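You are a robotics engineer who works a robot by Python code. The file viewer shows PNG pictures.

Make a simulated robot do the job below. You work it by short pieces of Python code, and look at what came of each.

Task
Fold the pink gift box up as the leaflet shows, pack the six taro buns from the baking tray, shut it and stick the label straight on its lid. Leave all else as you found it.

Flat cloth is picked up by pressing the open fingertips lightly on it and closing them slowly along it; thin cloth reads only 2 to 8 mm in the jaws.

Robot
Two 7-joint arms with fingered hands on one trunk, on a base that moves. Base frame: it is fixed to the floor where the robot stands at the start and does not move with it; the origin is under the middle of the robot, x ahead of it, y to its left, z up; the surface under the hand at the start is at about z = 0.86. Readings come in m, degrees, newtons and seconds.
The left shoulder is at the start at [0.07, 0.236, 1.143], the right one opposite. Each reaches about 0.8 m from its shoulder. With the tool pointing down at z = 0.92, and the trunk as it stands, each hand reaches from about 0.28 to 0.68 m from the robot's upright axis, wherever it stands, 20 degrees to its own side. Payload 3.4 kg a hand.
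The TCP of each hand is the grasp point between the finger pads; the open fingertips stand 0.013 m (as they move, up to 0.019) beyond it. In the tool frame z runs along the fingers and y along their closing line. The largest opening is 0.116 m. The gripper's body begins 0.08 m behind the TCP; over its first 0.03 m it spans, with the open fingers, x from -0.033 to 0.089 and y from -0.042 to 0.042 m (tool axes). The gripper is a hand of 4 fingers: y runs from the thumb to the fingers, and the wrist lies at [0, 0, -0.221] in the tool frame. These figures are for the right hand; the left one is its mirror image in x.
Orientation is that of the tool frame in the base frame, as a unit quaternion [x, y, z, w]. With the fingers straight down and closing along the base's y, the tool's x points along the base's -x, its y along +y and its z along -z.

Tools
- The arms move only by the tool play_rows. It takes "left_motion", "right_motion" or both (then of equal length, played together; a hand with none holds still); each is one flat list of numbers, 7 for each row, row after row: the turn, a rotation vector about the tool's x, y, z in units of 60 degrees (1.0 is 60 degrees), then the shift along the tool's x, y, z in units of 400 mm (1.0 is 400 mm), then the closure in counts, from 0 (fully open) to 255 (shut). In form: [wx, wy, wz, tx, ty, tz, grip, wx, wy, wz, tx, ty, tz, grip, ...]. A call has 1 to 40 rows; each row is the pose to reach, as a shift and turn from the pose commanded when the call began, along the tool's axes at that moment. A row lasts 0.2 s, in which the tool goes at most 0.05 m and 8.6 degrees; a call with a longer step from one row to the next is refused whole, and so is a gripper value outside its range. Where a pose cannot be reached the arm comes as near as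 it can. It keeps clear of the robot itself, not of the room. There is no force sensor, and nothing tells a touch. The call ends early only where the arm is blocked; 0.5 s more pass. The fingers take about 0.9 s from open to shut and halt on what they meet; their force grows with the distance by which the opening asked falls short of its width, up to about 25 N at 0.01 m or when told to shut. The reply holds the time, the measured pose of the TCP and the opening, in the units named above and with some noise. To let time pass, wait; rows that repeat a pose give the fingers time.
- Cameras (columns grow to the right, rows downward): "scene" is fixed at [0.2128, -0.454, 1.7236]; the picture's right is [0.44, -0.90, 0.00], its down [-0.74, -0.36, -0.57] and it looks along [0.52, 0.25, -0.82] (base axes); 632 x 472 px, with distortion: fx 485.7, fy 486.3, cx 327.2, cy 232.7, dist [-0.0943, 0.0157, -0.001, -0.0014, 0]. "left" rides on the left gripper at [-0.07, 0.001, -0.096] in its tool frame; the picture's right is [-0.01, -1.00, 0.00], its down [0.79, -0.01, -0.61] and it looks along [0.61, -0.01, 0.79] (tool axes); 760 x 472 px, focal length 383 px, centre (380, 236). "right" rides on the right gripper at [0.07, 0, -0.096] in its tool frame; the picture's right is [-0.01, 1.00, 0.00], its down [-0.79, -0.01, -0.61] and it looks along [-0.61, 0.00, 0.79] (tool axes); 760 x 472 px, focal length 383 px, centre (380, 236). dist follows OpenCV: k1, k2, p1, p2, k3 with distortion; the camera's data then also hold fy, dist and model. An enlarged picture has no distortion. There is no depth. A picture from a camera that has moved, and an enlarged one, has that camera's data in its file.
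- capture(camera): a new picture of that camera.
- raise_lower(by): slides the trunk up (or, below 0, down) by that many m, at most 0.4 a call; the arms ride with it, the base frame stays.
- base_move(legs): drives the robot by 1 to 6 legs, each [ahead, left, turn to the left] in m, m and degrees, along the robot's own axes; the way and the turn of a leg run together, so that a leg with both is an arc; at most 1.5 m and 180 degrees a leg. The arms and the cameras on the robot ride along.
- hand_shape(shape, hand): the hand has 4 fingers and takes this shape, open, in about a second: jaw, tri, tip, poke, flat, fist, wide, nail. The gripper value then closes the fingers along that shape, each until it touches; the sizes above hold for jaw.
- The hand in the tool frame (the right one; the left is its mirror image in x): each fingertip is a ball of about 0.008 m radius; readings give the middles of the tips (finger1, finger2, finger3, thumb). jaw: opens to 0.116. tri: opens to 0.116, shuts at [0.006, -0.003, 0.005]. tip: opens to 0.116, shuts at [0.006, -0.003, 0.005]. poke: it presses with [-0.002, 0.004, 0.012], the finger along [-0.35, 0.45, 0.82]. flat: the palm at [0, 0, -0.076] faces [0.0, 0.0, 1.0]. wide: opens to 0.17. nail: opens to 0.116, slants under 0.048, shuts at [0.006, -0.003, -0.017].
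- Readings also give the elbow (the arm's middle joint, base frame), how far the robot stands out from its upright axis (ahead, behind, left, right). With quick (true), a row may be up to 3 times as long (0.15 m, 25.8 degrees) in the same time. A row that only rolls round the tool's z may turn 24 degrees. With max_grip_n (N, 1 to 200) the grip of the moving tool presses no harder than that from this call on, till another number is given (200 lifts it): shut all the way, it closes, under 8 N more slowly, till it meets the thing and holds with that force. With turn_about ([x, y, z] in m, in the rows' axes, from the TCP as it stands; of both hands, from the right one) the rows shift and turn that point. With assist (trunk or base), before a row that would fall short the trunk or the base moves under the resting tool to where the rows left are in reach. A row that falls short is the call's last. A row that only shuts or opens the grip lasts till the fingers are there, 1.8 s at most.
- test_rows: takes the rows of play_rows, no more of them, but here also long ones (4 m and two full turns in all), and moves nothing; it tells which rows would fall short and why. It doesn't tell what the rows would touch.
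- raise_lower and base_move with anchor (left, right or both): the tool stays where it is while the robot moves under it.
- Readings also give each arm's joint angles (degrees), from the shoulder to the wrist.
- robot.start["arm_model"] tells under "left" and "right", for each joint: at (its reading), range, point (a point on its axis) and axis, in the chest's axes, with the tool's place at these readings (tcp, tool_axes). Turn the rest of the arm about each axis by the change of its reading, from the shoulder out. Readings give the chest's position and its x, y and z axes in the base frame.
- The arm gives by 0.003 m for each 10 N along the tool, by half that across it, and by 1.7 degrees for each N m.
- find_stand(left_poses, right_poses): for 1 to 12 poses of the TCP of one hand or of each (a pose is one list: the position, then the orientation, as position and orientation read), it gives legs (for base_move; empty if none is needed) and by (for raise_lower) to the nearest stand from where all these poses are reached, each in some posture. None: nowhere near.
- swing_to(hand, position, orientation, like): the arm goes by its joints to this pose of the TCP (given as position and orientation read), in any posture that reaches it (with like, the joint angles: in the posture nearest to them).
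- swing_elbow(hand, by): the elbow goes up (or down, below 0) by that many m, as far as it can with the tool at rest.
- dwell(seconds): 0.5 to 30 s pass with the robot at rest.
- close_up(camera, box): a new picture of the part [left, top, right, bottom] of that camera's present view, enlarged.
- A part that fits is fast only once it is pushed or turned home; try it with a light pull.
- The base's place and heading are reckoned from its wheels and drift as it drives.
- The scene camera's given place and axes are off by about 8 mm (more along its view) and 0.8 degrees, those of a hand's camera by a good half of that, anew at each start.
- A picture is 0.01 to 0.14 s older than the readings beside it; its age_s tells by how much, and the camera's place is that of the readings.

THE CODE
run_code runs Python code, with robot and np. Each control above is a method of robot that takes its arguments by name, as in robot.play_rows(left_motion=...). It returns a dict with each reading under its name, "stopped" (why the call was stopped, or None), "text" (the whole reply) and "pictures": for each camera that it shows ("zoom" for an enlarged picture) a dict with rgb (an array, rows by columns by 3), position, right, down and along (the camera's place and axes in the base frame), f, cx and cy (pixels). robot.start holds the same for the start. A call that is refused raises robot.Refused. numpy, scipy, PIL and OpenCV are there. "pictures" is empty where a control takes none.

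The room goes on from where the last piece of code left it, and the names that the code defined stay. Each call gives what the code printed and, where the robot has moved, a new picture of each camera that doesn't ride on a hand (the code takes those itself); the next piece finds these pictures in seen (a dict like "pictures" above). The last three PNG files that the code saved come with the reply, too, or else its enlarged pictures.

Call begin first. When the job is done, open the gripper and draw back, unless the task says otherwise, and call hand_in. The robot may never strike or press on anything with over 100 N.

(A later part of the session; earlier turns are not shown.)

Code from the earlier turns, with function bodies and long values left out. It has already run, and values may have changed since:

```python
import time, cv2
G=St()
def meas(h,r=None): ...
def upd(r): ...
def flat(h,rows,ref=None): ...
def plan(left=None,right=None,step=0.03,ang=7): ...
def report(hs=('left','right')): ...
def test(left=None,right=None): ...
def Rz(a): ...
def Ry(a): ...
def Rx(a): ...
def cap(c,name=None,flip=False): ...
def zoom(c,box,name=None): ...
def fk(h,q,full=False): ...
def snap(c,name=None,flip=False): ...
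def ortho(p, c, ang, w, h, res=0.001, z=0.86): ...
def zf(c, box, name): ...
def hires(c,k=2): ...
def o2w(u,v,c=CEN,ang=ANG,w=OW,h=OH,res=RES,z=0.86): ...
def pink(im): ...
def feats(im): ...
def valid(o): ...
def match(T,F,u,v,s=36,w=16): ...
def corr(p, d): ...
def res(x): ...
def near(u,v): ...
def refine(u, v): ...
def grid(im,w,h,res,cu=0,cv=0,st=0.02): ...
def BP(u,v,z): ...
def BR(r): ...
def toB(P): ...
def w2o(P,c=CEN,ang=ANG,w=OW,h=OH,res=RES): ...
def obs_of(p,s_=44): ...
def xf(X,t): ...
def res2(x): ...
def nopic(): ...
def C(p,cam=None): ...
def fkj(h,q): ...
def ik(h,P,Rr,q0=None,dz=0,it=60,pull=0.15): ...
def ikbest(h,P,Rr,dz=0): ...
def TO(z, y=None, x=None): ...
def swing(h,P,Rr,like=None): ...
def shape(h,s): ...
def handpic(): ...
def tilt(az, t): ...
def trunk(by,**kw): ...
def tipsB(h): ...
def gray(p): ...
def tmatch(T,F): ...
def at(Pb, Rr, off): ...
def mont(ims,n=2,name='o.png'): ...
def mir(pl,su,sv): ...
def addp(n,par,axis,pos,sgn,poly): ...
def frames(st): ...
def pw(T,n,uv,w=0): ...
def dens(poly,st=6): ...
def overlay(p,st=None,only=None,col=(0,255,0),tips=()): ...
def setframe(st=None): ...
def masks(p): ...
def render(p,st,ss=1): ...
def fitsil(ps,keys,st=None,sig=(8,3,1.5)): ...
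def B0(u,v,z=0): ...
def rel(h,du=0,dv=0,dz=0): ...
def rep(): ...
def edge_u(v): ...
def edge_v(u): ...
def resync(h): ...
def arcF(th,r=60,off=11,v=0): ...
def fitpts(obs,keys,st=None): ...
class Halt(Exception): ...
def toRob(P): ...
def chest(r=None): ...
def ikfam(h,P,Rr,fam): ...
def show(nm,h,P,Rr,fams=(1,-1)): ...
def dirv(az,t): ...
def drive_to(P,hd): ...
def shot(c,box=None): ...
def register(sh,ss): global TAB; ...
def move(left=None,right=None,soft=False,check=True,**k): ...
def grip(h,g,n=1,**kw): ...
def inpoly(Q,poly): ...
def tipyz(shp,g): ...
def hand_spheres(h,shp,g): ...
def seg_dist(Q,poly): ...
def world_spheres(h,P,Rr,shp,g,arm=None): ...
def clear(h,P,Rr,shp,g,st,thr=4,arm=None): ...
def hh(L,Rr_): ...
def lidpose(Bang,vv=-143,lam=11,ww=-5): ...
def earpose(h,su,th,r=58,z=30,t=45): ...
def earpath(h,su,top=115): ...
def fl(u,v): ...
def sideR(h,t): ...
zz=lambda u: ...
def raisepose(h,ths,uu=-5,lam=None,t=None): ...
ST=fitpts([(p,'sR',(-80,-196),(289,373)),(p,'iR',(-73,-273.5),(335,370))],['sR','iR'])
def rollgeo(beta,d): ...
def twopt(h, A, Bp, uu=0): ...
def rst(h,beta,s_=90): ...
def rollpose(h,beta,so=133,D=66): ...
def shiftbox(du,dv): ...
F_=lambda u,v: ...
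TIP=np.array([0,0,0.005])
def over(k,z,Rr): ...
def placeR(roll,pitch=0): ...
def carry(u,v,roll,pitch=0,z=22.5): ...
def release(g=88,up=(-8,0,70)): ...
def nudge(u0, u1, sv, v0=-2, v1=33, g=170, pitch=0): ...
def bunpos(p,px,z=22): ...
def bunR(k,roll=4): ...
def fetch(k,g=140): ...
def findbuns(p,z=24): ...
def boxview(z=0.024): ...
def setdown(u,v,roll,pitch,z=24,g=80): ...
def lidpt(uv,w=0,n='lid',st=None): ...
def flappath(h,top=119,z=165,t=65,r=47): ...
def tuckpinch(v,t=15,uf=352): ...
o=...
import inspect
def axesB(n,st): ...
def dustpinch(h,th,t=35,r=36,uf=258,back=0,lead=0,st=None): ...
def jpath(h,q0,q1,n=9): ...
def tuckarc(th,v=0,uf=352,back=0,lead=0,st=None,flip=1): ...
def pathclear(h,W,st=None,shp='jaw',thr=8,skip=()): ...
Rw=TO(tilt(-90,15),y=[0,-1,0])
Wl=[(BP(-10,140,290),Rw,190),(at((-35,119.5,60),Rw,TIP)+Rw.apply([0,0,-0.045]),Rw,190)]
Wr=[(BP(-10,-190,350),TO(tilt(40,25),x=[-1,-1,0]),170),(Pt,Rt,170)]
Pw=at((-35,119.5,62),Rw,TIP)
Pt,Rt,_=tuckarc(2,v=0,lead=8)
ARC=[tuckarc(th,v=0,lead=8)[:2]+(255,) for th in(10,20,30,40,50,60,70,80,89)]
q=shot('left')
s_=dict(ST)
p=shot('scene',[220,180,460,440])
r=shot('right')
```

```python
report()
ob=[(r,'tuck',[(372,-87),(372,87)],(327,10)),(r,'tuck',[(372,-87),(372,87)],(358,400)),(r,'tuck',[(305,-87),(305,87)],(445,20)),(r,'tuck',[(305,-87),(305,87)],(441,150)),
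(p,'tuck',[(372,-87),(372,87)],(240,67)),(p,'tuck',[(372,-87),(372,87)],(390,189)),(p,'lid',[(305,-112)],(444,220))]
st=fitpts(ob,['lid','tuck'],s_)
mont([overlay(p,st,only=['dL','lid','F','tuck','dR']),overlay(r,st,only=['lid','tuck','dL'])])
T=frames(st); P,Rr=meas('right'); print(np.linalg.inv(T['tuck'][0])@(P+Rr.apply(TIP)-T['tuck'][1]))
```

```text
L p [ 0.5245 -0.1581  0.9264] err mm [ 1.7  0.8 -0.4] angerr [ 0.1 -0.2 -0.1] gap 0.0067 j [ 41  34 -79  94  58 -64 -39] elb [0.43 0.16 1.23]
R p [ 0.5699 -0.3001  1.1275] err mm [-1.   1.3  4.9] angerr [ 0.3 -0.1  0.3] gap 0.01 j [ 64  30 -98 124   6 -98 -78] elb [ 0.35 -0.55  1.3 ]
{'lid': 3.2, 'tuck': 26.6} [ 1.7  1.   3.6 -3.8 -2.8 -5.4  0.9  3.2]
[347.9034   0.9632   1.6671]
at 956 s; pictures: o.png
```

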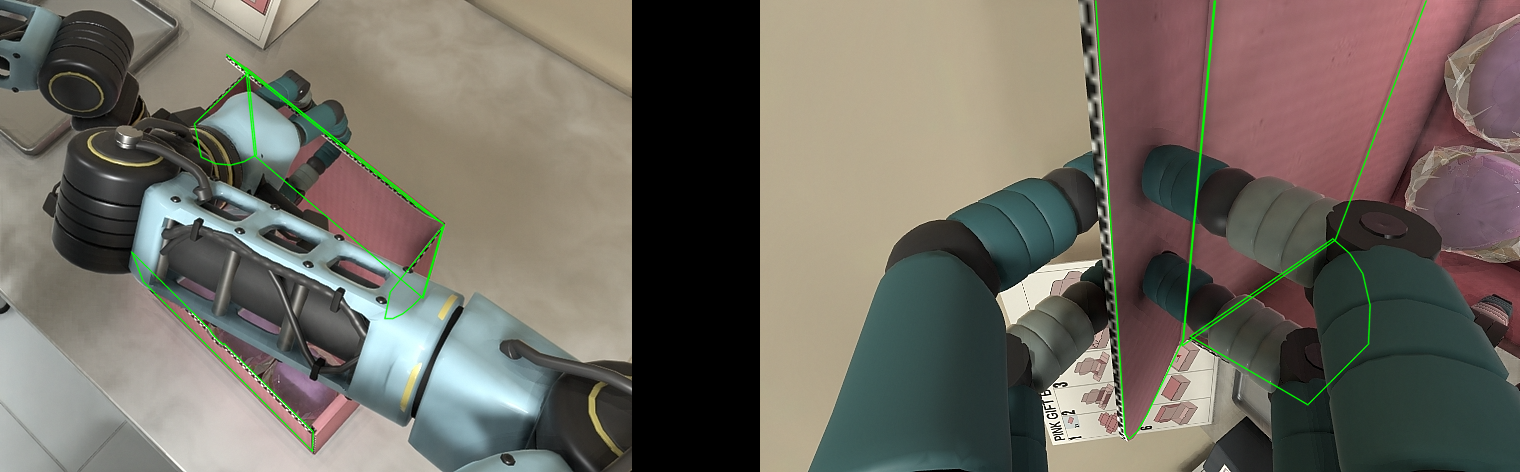

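```python
move(right=[tuckarc(th,v=0,uf=349,lead=8)[:2]+(255,) for th in(58,66,74)],ang=3)
s_=dict(ST); s_['tuck']=70
p=shot('scene',[220,180,460,440]); r=shot('right'); q=shot('left')
mont([overlay(p,s_,only=['dL','lid','F','tuck']),overlay(r,s_,only=['lid','tuck','dL']),overlay(q,s_,only=['tL','F','dL','lid'])])
```

```text
R p [ 0.5629 -0.2981  1.1048] err mm [-0.   0.7  1.7] angerr [ 0.3 -0.5  0.3] gap 0.0095 j [  59   22 -116  113  -25 -106  -66] elb [ 0.35 -0.52  1.26]
at 959 s; pictures: scene, o.png
```

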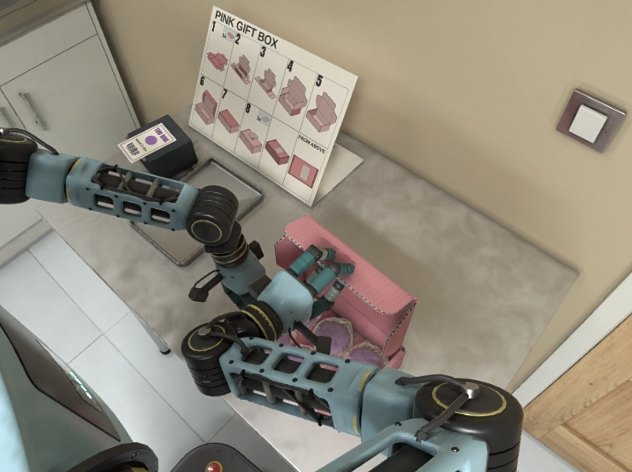

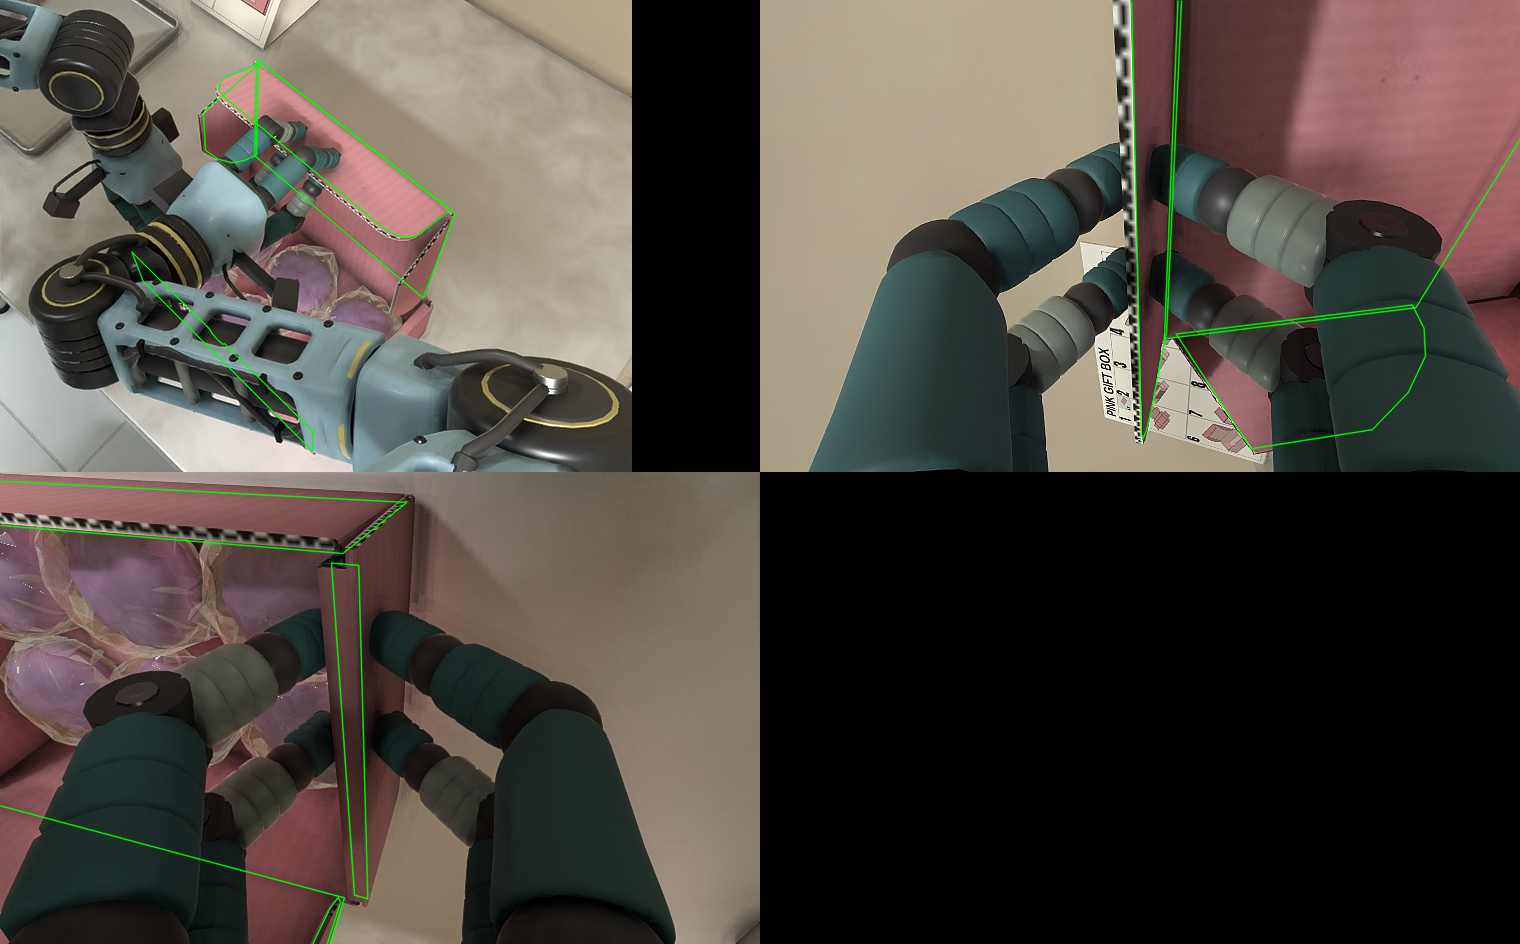

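```python
move(right=[tuckarc(th,v=0,uf=349,lead=6)[:2]+(255,) for th in(82,89,95)],ang=3)
upd(robot.dwell(seconds=2.0))
s_=dict(ST); s_['tuck']=92
p1=shot('scene',[220,180,460,440]); r1=shot('right')
move(right=[tuckarc(th,v=0,uf=349,lead=l)[:2]+(255,) for th,l in((85,4),(75,2),(67,0))],ang=4)
grip('right',175,2)
move(right=[tuckarc(66,v=0,uf=349,back=45)[:2]+(175,)],step=0.02)
s2=dict(ST); s2['tuck']=66
p=shot('scene',[220,180,460,440]); r=shot('right')
mont([overlay(p1,s_,only=['dL','lid','F','tuck']),overlay(r1,s_,only=['lid','tuck','dL']),overlay(p,s2,only=['dL','lid','F','tuck']),overlay(r,s2,only=['lid','tuck','dL'])])
```

```text
R p [ 0.5601 -0.2961  1.0861] err mm [-0.2  1.9  0.5] angerr [-0.1 -0.2 -0.1] gap 0.0091 j [  45   18 -114   94  -52 -107  -65] elb [ 0.32 -0.49  1.22]
R p [ 0.5644 -0.2985  1.1091] err mm [-1.   1.1 -0.1] angerr [-0.1 -0.3 -0.1] gap 0.0086 j [ 47  29 -94 120 -18 -98 -84] elb [ 0.31 -0.53  1.24]
R p [ 0.5277 -0.2876  1.1304] err mm [-0.2 -0.1 -0.8] angerr [-0.3  0.1  0.1] gap 0.0368 j [  46   28  -94  128  -18 -106  -86] elb [ 0.31 -0.53  1.23]
at 967 s; pictures: scene, o.png
```

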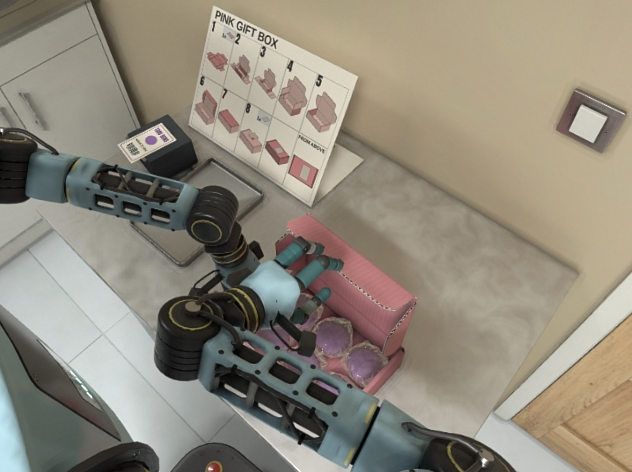

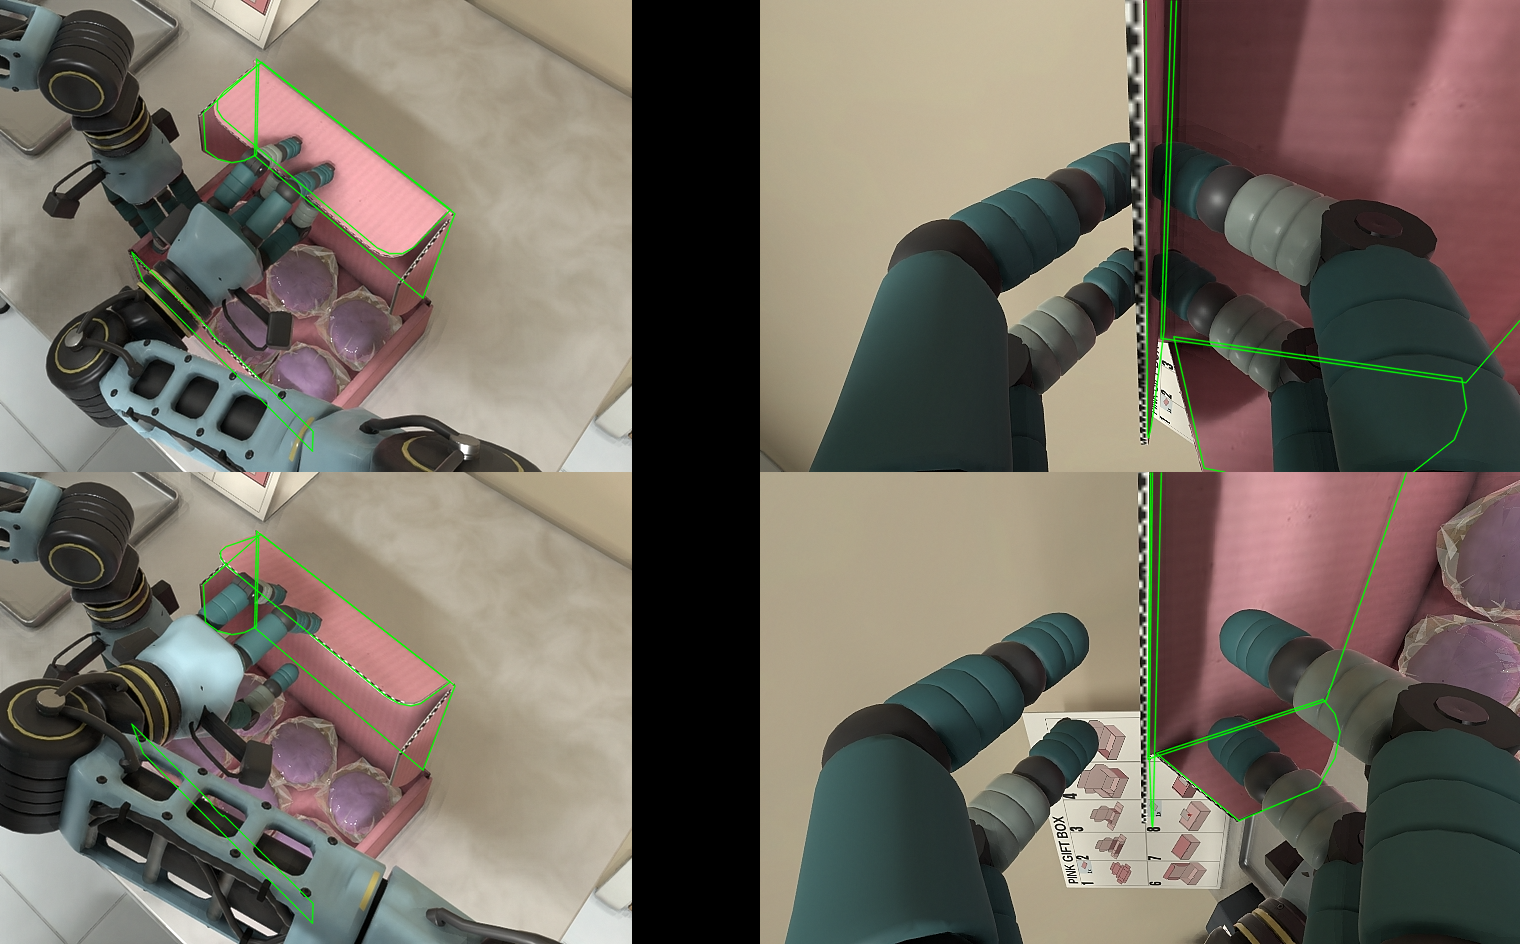

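```python
ST['tuck']=65
grip('left',190,2,max_grip_n=200)
move(left=[(rel('left',0,10,45),Rw,190),(BP(-90,210,170),TO(tilt(-60,40),x=[1,0.6,0]),255)],quiet=True)
Rq=TO(tilt(0,30),y=[-1,0,0])
Wr=[(BP(-15,-60,310),TO(tilt(0,40),y=[-1,0,0]),175),(BP(20,-200,320),TO(tilt(60,25),y=[-1,0.5,0]),255)]
print(pathclear('right',Wr)); move(right=Wr)
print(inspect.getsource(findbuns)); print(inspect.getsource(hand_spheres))
p,o=boxview(0.024); mont([p,o])
```

```text
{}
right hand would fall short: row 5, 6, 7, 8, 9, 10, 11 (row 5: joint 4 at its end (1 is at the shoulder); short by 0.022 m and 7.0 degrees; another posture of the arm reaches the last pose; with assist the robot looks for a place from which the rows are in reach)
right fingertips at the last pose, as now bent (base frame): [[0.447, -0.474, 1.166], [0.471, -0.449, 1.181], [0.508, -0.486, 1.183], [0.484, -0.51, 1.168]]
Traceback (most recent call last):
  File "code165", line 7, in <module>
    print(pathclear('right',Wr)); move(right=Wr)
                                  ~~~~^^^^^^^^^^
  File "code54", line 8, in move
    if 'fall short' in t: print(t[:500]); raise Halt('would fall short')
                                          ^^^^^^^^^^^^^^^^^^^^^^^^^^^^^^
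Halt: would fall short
at 972 s; pictures: scene
```

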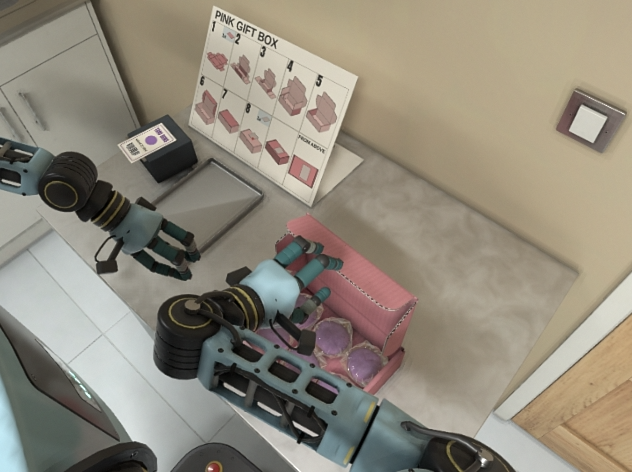

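```python
Rp=TO(tilt(100,30),x=[-1,0,0])
Wr=[(BP(5,0,310),TO(tilt(0,35),y=[-1,0,0]),175),(BP(70,-40,330),TO(tilt(20,15),y=[-1,0.3,0]),230),(BP(125,-130,310),Rp,255)]
print(pathclear('right',Wr)); move(right=Wr)
p,o=boxview(0.024); mont([p,o])
```

```text
{}
R p [ 0.5981 -0.4461  1.1693] err mm [ 0.2  0.6 -0.7] angerr [ 0.2  0.  -0.1] gap 0.0001 j [ 46  42 -33  87  84 -96 -55] elb [ 0.29 -0.59  1.28]
at 977 s; pictures: scene, o.png
```

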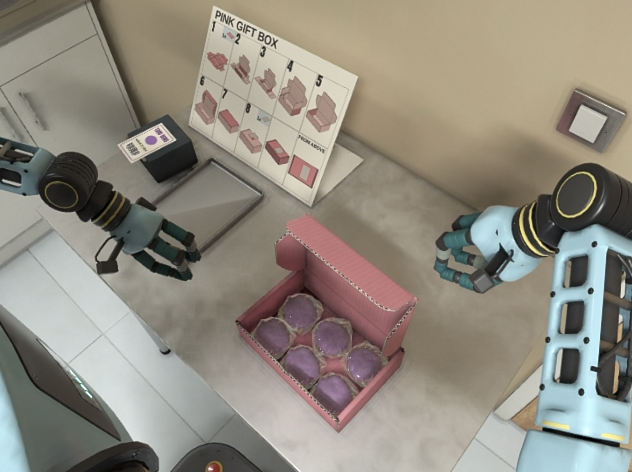

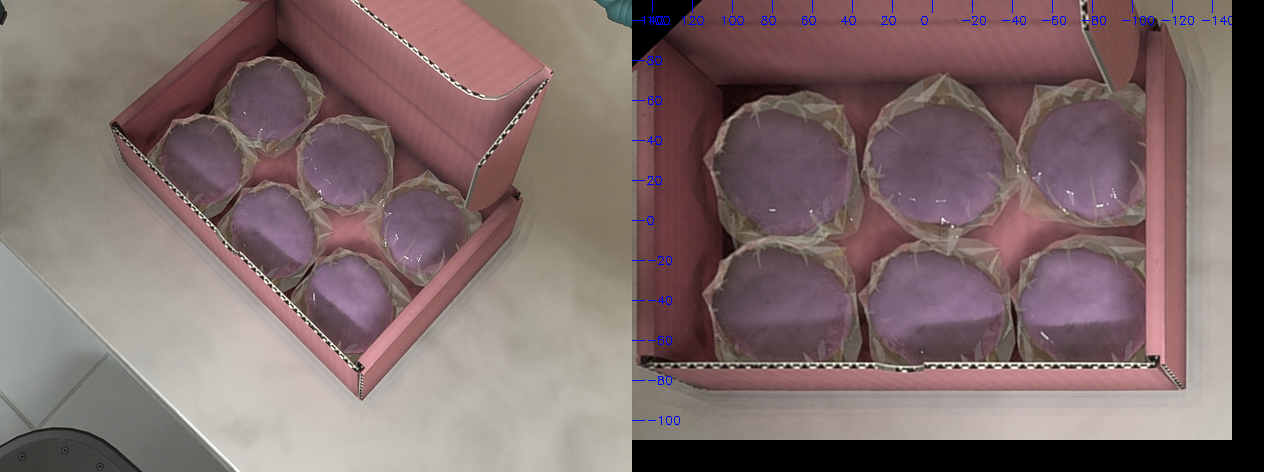

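```python
Rf=TO(tilt(-90,20),y=[-1,0,0]); print(Rz(-G.a).apply(Rf.apply([1,0,0])))
for Rr in(TO(tilt(-90,10),y=[-1,0,0]),TO(tilt(-90,10),y=[1,0,0])):
    show('L','left',BP(-76,20,125),Rr); print(np.round(toB(BP(-76,20,125)+Rr.apply([-0.07,0,-0.096]))))
Rv=TO(tilt(0,5),x=[-1,0,0]); show('R','right',BP(-35,-112,120),Rv); print(clear('right',BP(-35,-112,120),Rv,'jaw',60,ST,thr=20))
report()
```

```text
[-0.     -0.9397  0.342 ]
L  | [  60   20  -98  101 -120   70   79] m42 | [  61   20  -99  101   60  -69 -100] m42
[-76. 106. 207.]
L  | [  60   20  -98  101 -120   69 -100] m42 | [ 52  20 -89 101  55 -75  76] m39
[-76. -32. 232.]
R  | [  27   47  -62  117 -140   86  158] m14 | [ 59  50 -98 117  52 -71  -9] m27
{}
L p [ 0.4981 -0.0572  1.0308] err mm [ 0.3 -0.1  0.8] angerr [ 0.1 -0.2 -0.2] gap 0.0001 j [ 23  78 -66 128  70 -27 -24] elb [0.33 0.32 1.35]
R p [ 0.5981 -0.4461  1.1693] err mm [ 0.2  0.6 -0.7] angerr [ 0.2  0.  -0.1] gap 0.0001 j [ 46  42 -33  87  84 -96 -55] elb [ 0.29 -0.59  1.28]
at 977 s; pictures: none, as the robot has not moved
```

```python
Rf=TO(tilt(-90,3),y=[-1,0,0])
Wl=[(BP(-90,150,170),TO(tilt(-70,20),y=[-0.8,-0.6,0]),200),(BP(-72,75,130),Rf,60)]
Wr=[(BP(0,-190,290),TO(tilt(60,15),x=[-1,0,0]),200),(BP(-35,-110,125),Rv,60)]
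print(pathclear('left',Wl),pathclear('right',Wr),hh(Wl[-1][:2]+('jaw',60),Wr[-1][:2]+('jaw',60)))
move(left=Wl,right=Wr)
q=shot('left'); r=shot('right'); qz=shot('left',[230,0,530,330]); rz=shot('right',[230,0,530,330])
mont([q,r,qz,rz])
```

```text
{} {} (92, 'dist-x', 'knuckle+o')
L p [ 0.4744 -0.1913  0.9893] err mm [ 0.9 -0.2 -0.7] angerr [-0.  -0.1 -0.2] gap 0.0903 j [  52   26  -88  106   54  -82 -106] elb [0.46 0.12 1.25]
R p [ 0.4515 -0.3798  0.9821] err mm [-0.3 -1.3 -2.9] angerr [ 0.2 -0.1  0.2] gap 0.0913 j [ 21  44 -56 118  37 -89 -25] elb [ 0.21 -0.58  1.22]
at 982 s; pictures: scene, o.png
```

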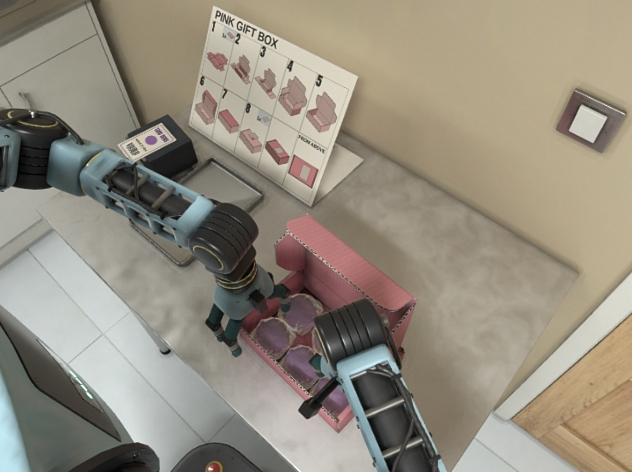

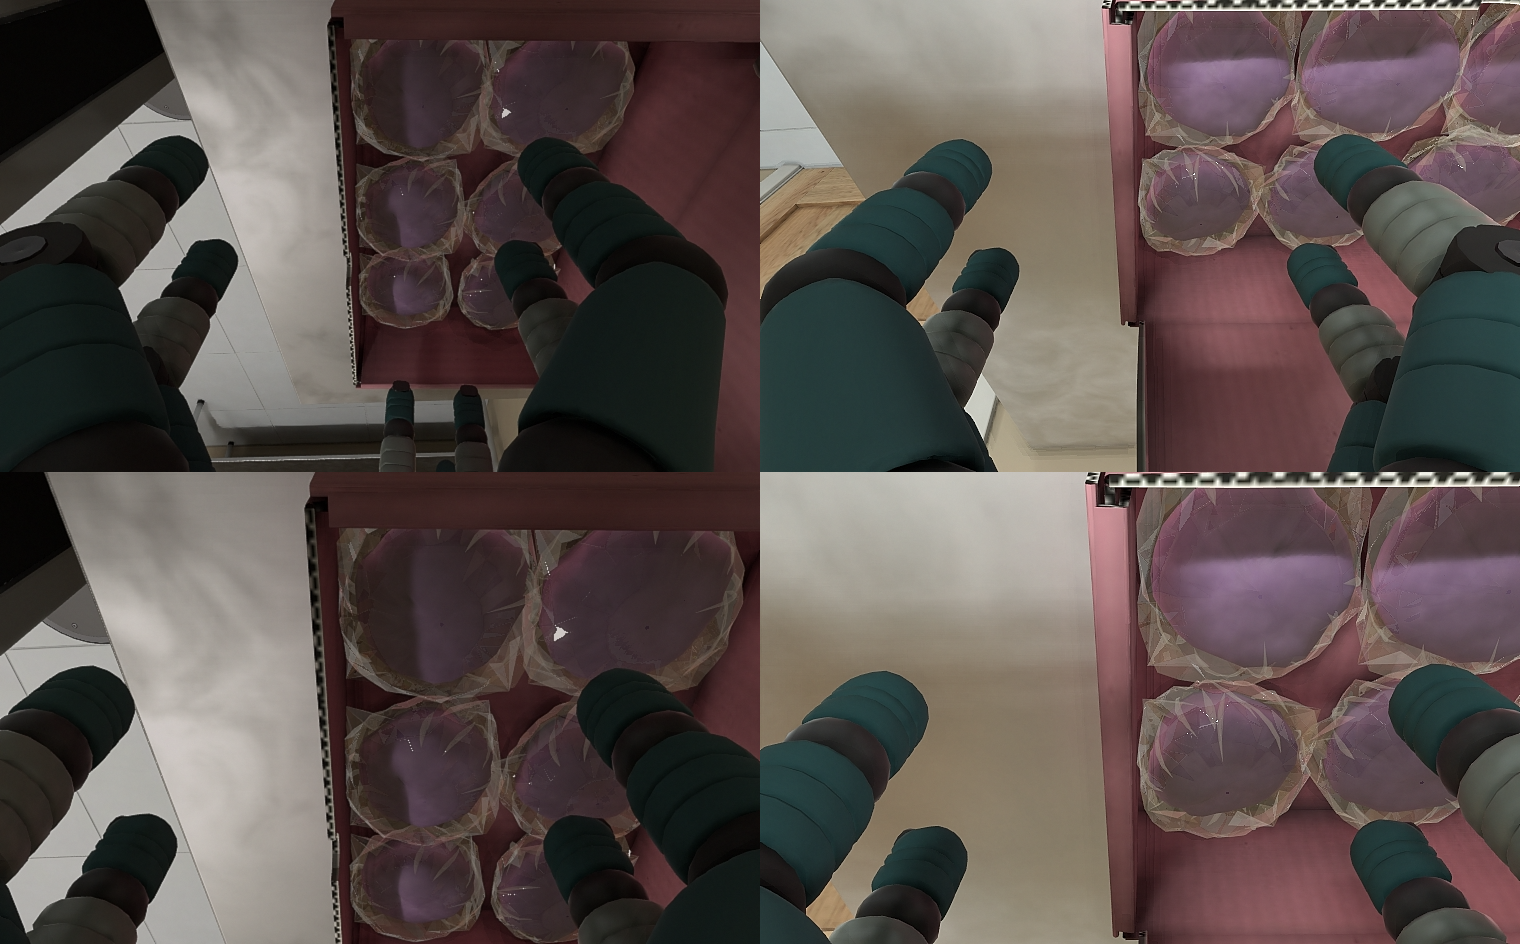

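```python
def topv(p,z=20,w=0.26,h=0.19,res=0.00035):
    o=np.ascontiguousarray(np.asarray(ortho(p,G.c,G.a,w,h,res,G.zt+z/1000)).astype(np.uint8)); H_,W_=o.shape[:2]
    f=lambda u,v:(int(W_/2-v/1000/res),int(H_/2-u/1000/res))
    g=(255*(o/255.)**0.7).astype(np.uint8)
    cv2.rectangle(g,f(77.6,115),f(-77.6,-115),(0,255,0),1); return grid(g,w,h,res)
p=shot('scene',[215,270,425,460])
mont([topv(q),topv(r)])
```

```text
at 982 s; pictures: o.png
```

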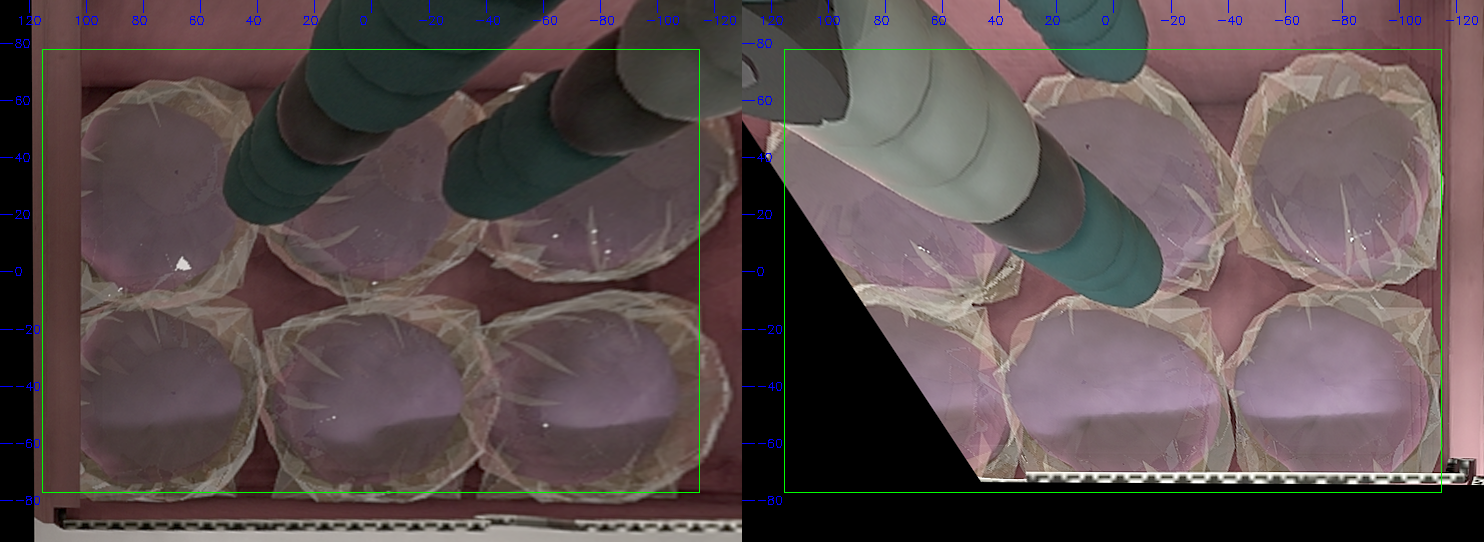

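```python
Rv0=TO([0,0,-1],x=[-1,0,0])
move(left=[(BP(-72,110,150),Rf,60)],right=[(BP(-87,-77,100),Rv0,255)],quiet=True)
print(clear('right',BP(-86.5,-77,46),Rv0,'jaw',255,ST,thr=6))
move(right=[(BP(-86,-77,70),Rv0,255)],step=0.012); print(np.round(tipsB('right')))
r0=shot('right')
move(right=[(BP(-86,-77,46),Rv0,255)],step=0.006); print(np.round(tipsB('right')))
r1=shot('right'); q1=shot('left',[230,100,530,330])
mont([r0,r1,q1,shot('scene',[280,340,420,445])])
```

```text
{'F:knuckle-o': 2, 'F:knuckle+o': 2, 'F:dist-o': 2, 'eFR:knuckle-o': -2, 'eFR:dist-o': 4, 'sR:knuckle-o': 1, 'tR:knuckle-o': -6, 'tR:dist-o': 2, 'tR:prox-o': 3, 'iR:knuckle-o': -6, 'iR:dist-o': 1, 'iR:prox-o': 3}
R p [ 0.4135 -0.3314  0.9276] err mm [ 0.1  0.1 -2.4] angerr [-0.  -0.1  0.1] gap 0.01 j [ 17  37 -62 111  32 -86 -22] elb [ 0.21 -0.55  1.19]
[[-105.  -64.   63.]
 [ -67.  -60.   62.]
 [ -66.  -92.   64.]
 [-105.  -87.   63.]]
R p [ 0.4128 -0.3315  0.9067] err mm [-0.6 -0.   0.7] angerr [0.  0.  0.1] gap 0.0002 j [ 17  36 -63 107  31 -83 -23] elb [ 0.2  -0.55  1.19]
[[-106.  -72.   41.]
 [ -68.  -72.   43.]
 [ -67.  -81.   43.]
 [-106.  -82.   43.]]
at 986 s; pictures: scene, o.png
```

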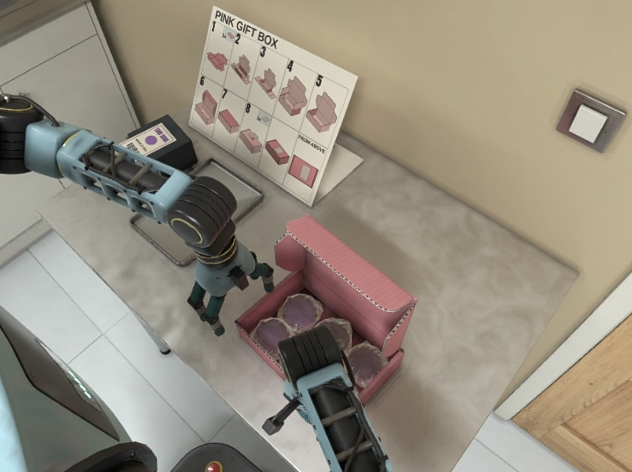

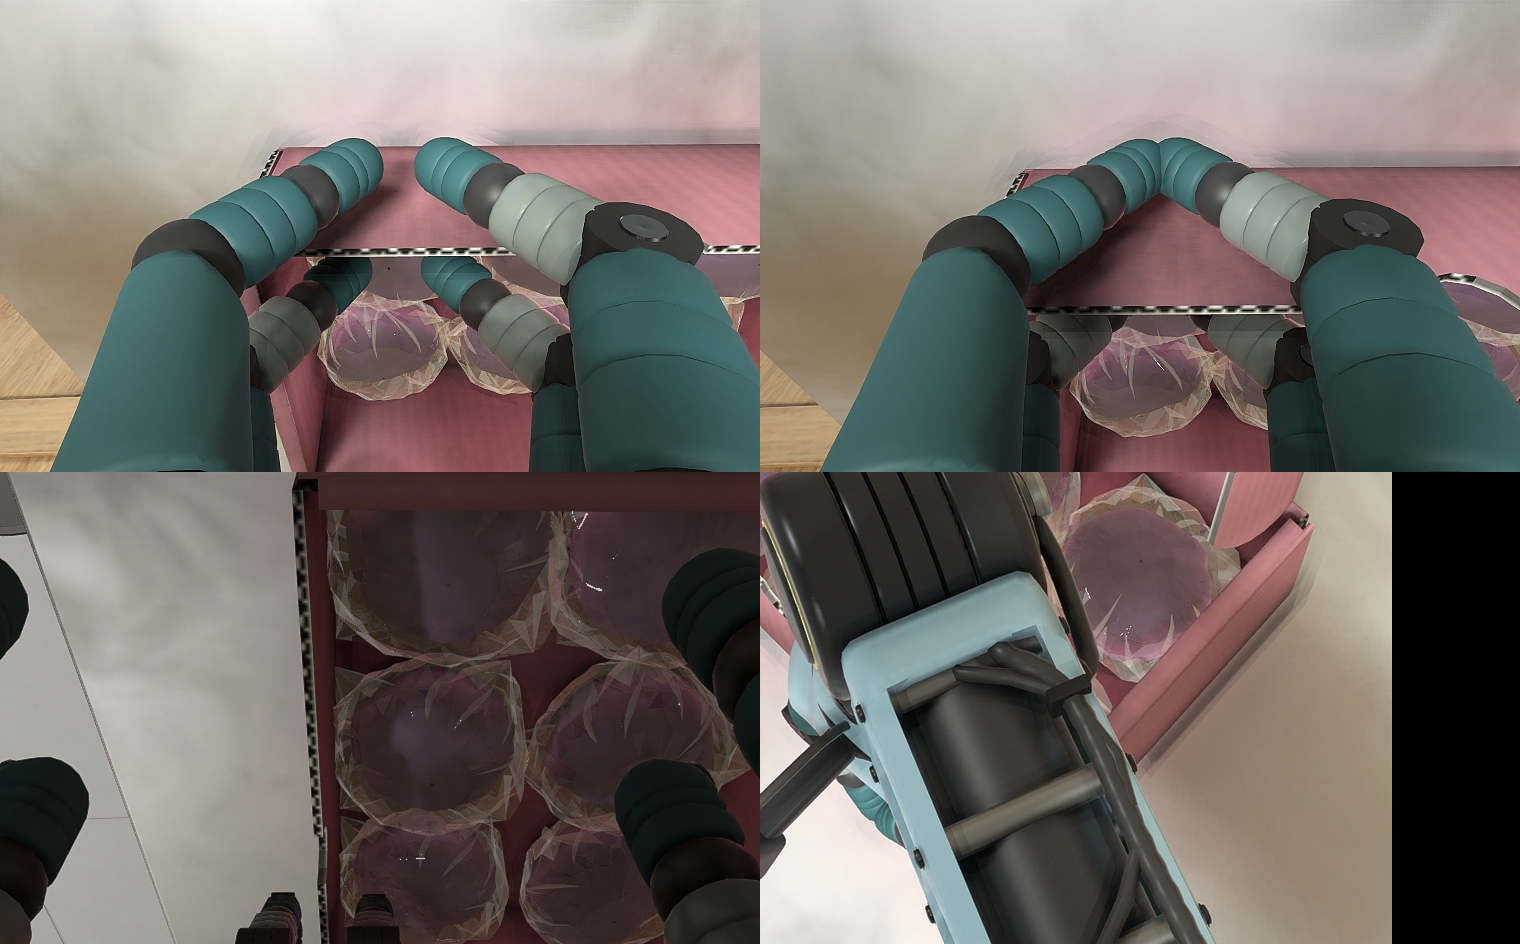

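```python
Rn=TO(tilt(-90,15),x=[-1,0,0])
print(clear('right',BP(-86,-77,46),Rn,'jaw',255,ST,thr=6), hh((BP(-72,70,135),Rf,'jaw',60),(BP(-86,-77,46),Rn,'jaw',255)))
move(right=[(BP(-86,-76,46),Rn,255)],left=[(BP(-72,80,135),Rf,60)],step=0.01,ang=4)
q1=shot('left',[260,150,500,400])
move(right=[(BP(-76,-76,45),Rn,255)],step=0.003); print(np.round(tipsB('right')))
q2=shot('left',[260,150,500,400])
mont([(255*(np.asarray(x['rgb'])/255.)**0.6) for x in(q1,q2)])
```

```text
{'F:knuckle+o': 2, 'F:prox+o': 2, 'F:dist+o': 2, 'tR:knuckle-o': 5, 'iR:knuckle-o': 5} (11, 'palm', 'wrist')
L p [ 0.4755 -0.1841  0.9941] err mm [ 0.5  2.3 -0.9] angerr [-0.  -0.1 -0.1] gap 0.0903 j [  52   28  -88  107   54  -83 -106] elb [0.46 0.13 1.26]
R p [ 0.4136 -0.3319  0.9049] err mm [-0.1 -1.4 -1.1] angerr [-0.1  0.2 -0.1] gap 0.0002 j [ 22  25 -68  99  25 -98 -19] elb [ 0.24 -0.51  1.18]
R p [ 0.4232 -0.3337  0.9036] err mm [-0.1 -0.1 -1.4] angerr [ 0.   0.3 -0. ] gap 0.0002 j [ 23  25 -68  97  25 -98 -20] elb [ 0.24 -0.51  1.18]
[[-96. -72.  37.]
 [-58. -72.  38.]
 [-57. -81.  40.]
 [-95. -81.  42.]]
at 989 s; pictures: scene, o.png
```

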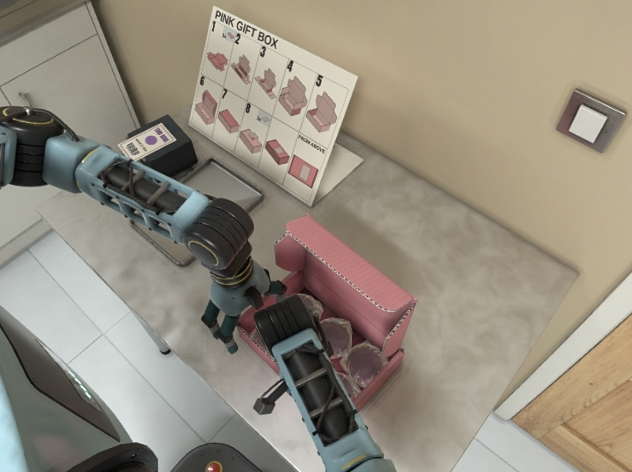

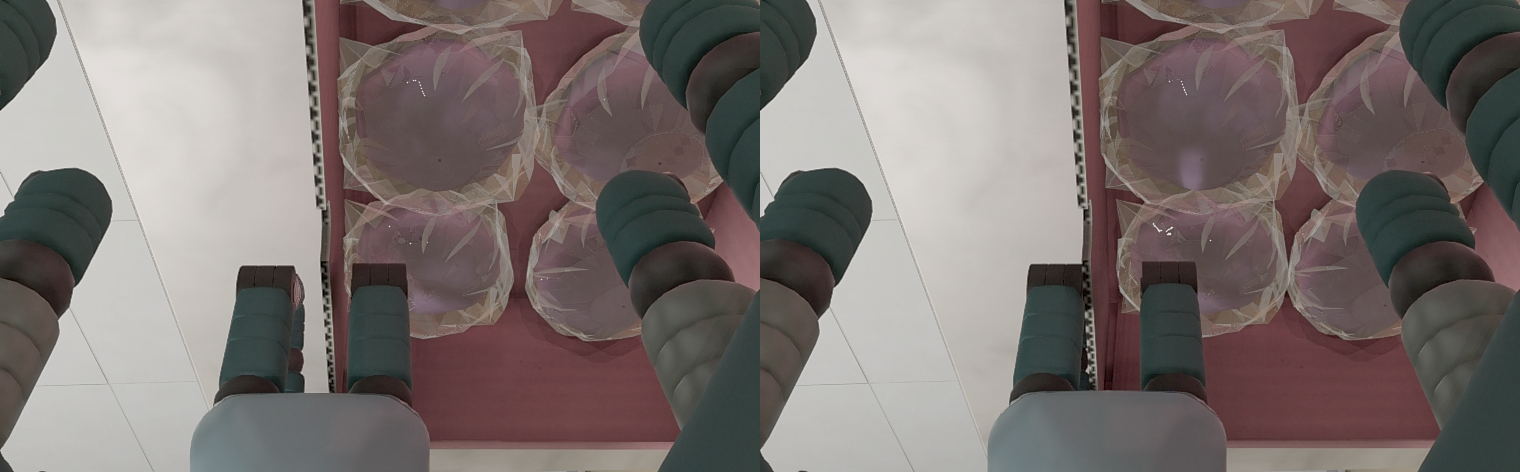

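```python
move(right=[(BP(-85,-76,47),Rn,255),(BP(-86,-76,95),Rn,255)],left=[(BP(-72,110,140),Rf,60),(BP(-72,200,150),Rf,60)],step=0.012,quiet=True)
def nudge(v,Rr,d=10):
    print(clear('right',BP(-86,v,46),Rr,'jaw',255,ST,thr=2),hh((*G.cmd['left'],'jaw',60),(BP(-86,v,95),Rr,'jaw',255)))
    move(right=[(BP(-86,v,95),Rr,255)],quiet=True)
    move(right=[(BP(-86,v,46),Rr,255)],step=0.008,quiet=True)
    move(right=[(BP(-86+d,v,45),Rr,255)],step=0.003,quiet=True)
    move(right=[(BP(-85,v,47),Rr,255),(BP(-86,v,95),Rr,255)],step=0.008,quiet=True)
nudge(-3,Rv0)
nudge(72,TO(tilt(90,18),x=[-1,0,0]))
move(right=[(BP(-70,-110,130),Rv0,60)],left=[(BP(-72,85,135),Rf,60)],quiet=True)
q=shot('left'); r=shot('right')
mont([topv(q),topv(r),(255*(np.asarray(q['rgb'])/255.)**0.6),r])
```

```text
{'F:knuckle-o': 2, 'F:knuckle+o': 2} (118, 'wrist', 'wrist')
{'F:prox-o': 1, 'F:knuckle-o': 2} (70, 'tip+x', 'knuckle+x')
at 1008 s; pictures: scene, o.png
```

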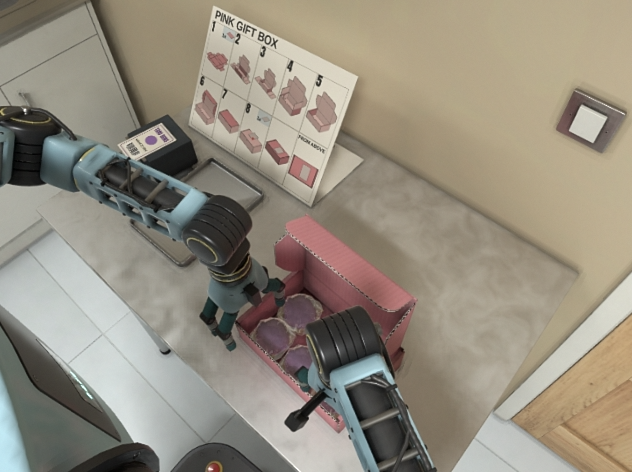

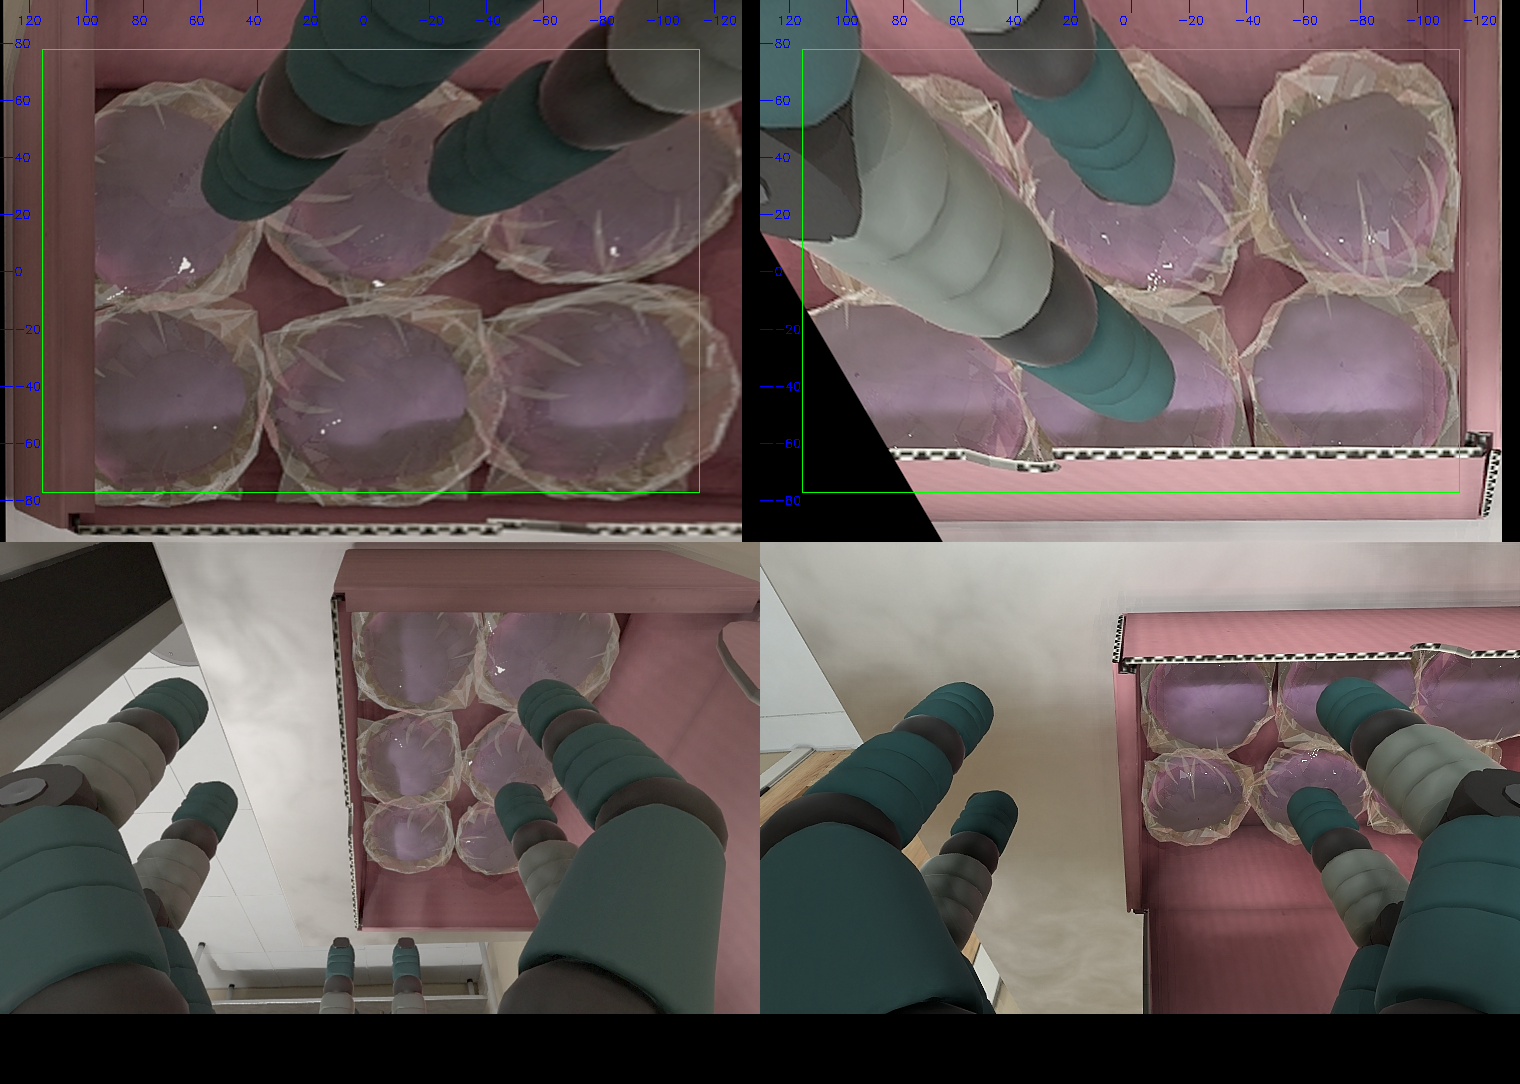

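```python
def gam(x,g=0.6): return (255*(np.asarray(x['rgb'] if isinstance(x,dict) else x)/255.)**g).astype(np.uint8)
Rm=TO(tilt(90,15),x=[-1,0,0]); Pl=BP(-72,100,135)
print(hh((Pl,Rf,'jaw',60),(BP(-86,-3,95),Rm,'jaw',255)),clear('right',BP(-86,-3,41),Rm,'jaw',255,ST,thr=3))
move(right=[(BP(-86,-3,95),Rm,255)],left=[(Pl,Rf,60)],quiet=True); grip('right',255,2)
ims=[shot('left',[240,60,520,330])]
move(right=[(BP(-86,-3,41),Rm,255)],step=0.006,quiet=True); ims.append(shot('left',[240,60,520,330]))
move(right=[(BP(-74,-3,41),Rm,255)],step=0.002,quiet=True); ims.append(shot('left',[240,60,520,330])); print(np.round(tipsB('right')))
move(right=[(BP(-85,-3,43),Rm,255),(BP(-86,-3,95),Rm,255)],step=0.008,quiet=True); ims.append(shot('left',[240,60,520,330]))
mont([gam(x) for x in ims])
```

```text
(43, 'tip+x', 'knuckle+x') {'F:prox-o': 1, 'F:knuckle-o': 2, 'F:dist-o': 2}
[[-93.   6.  37.]
 [-56.   3.  37.]
 [-55.  -6.  35.]
 [-93.  -4.  36.]]
at 1017 s; pictures: scene, o.png
```

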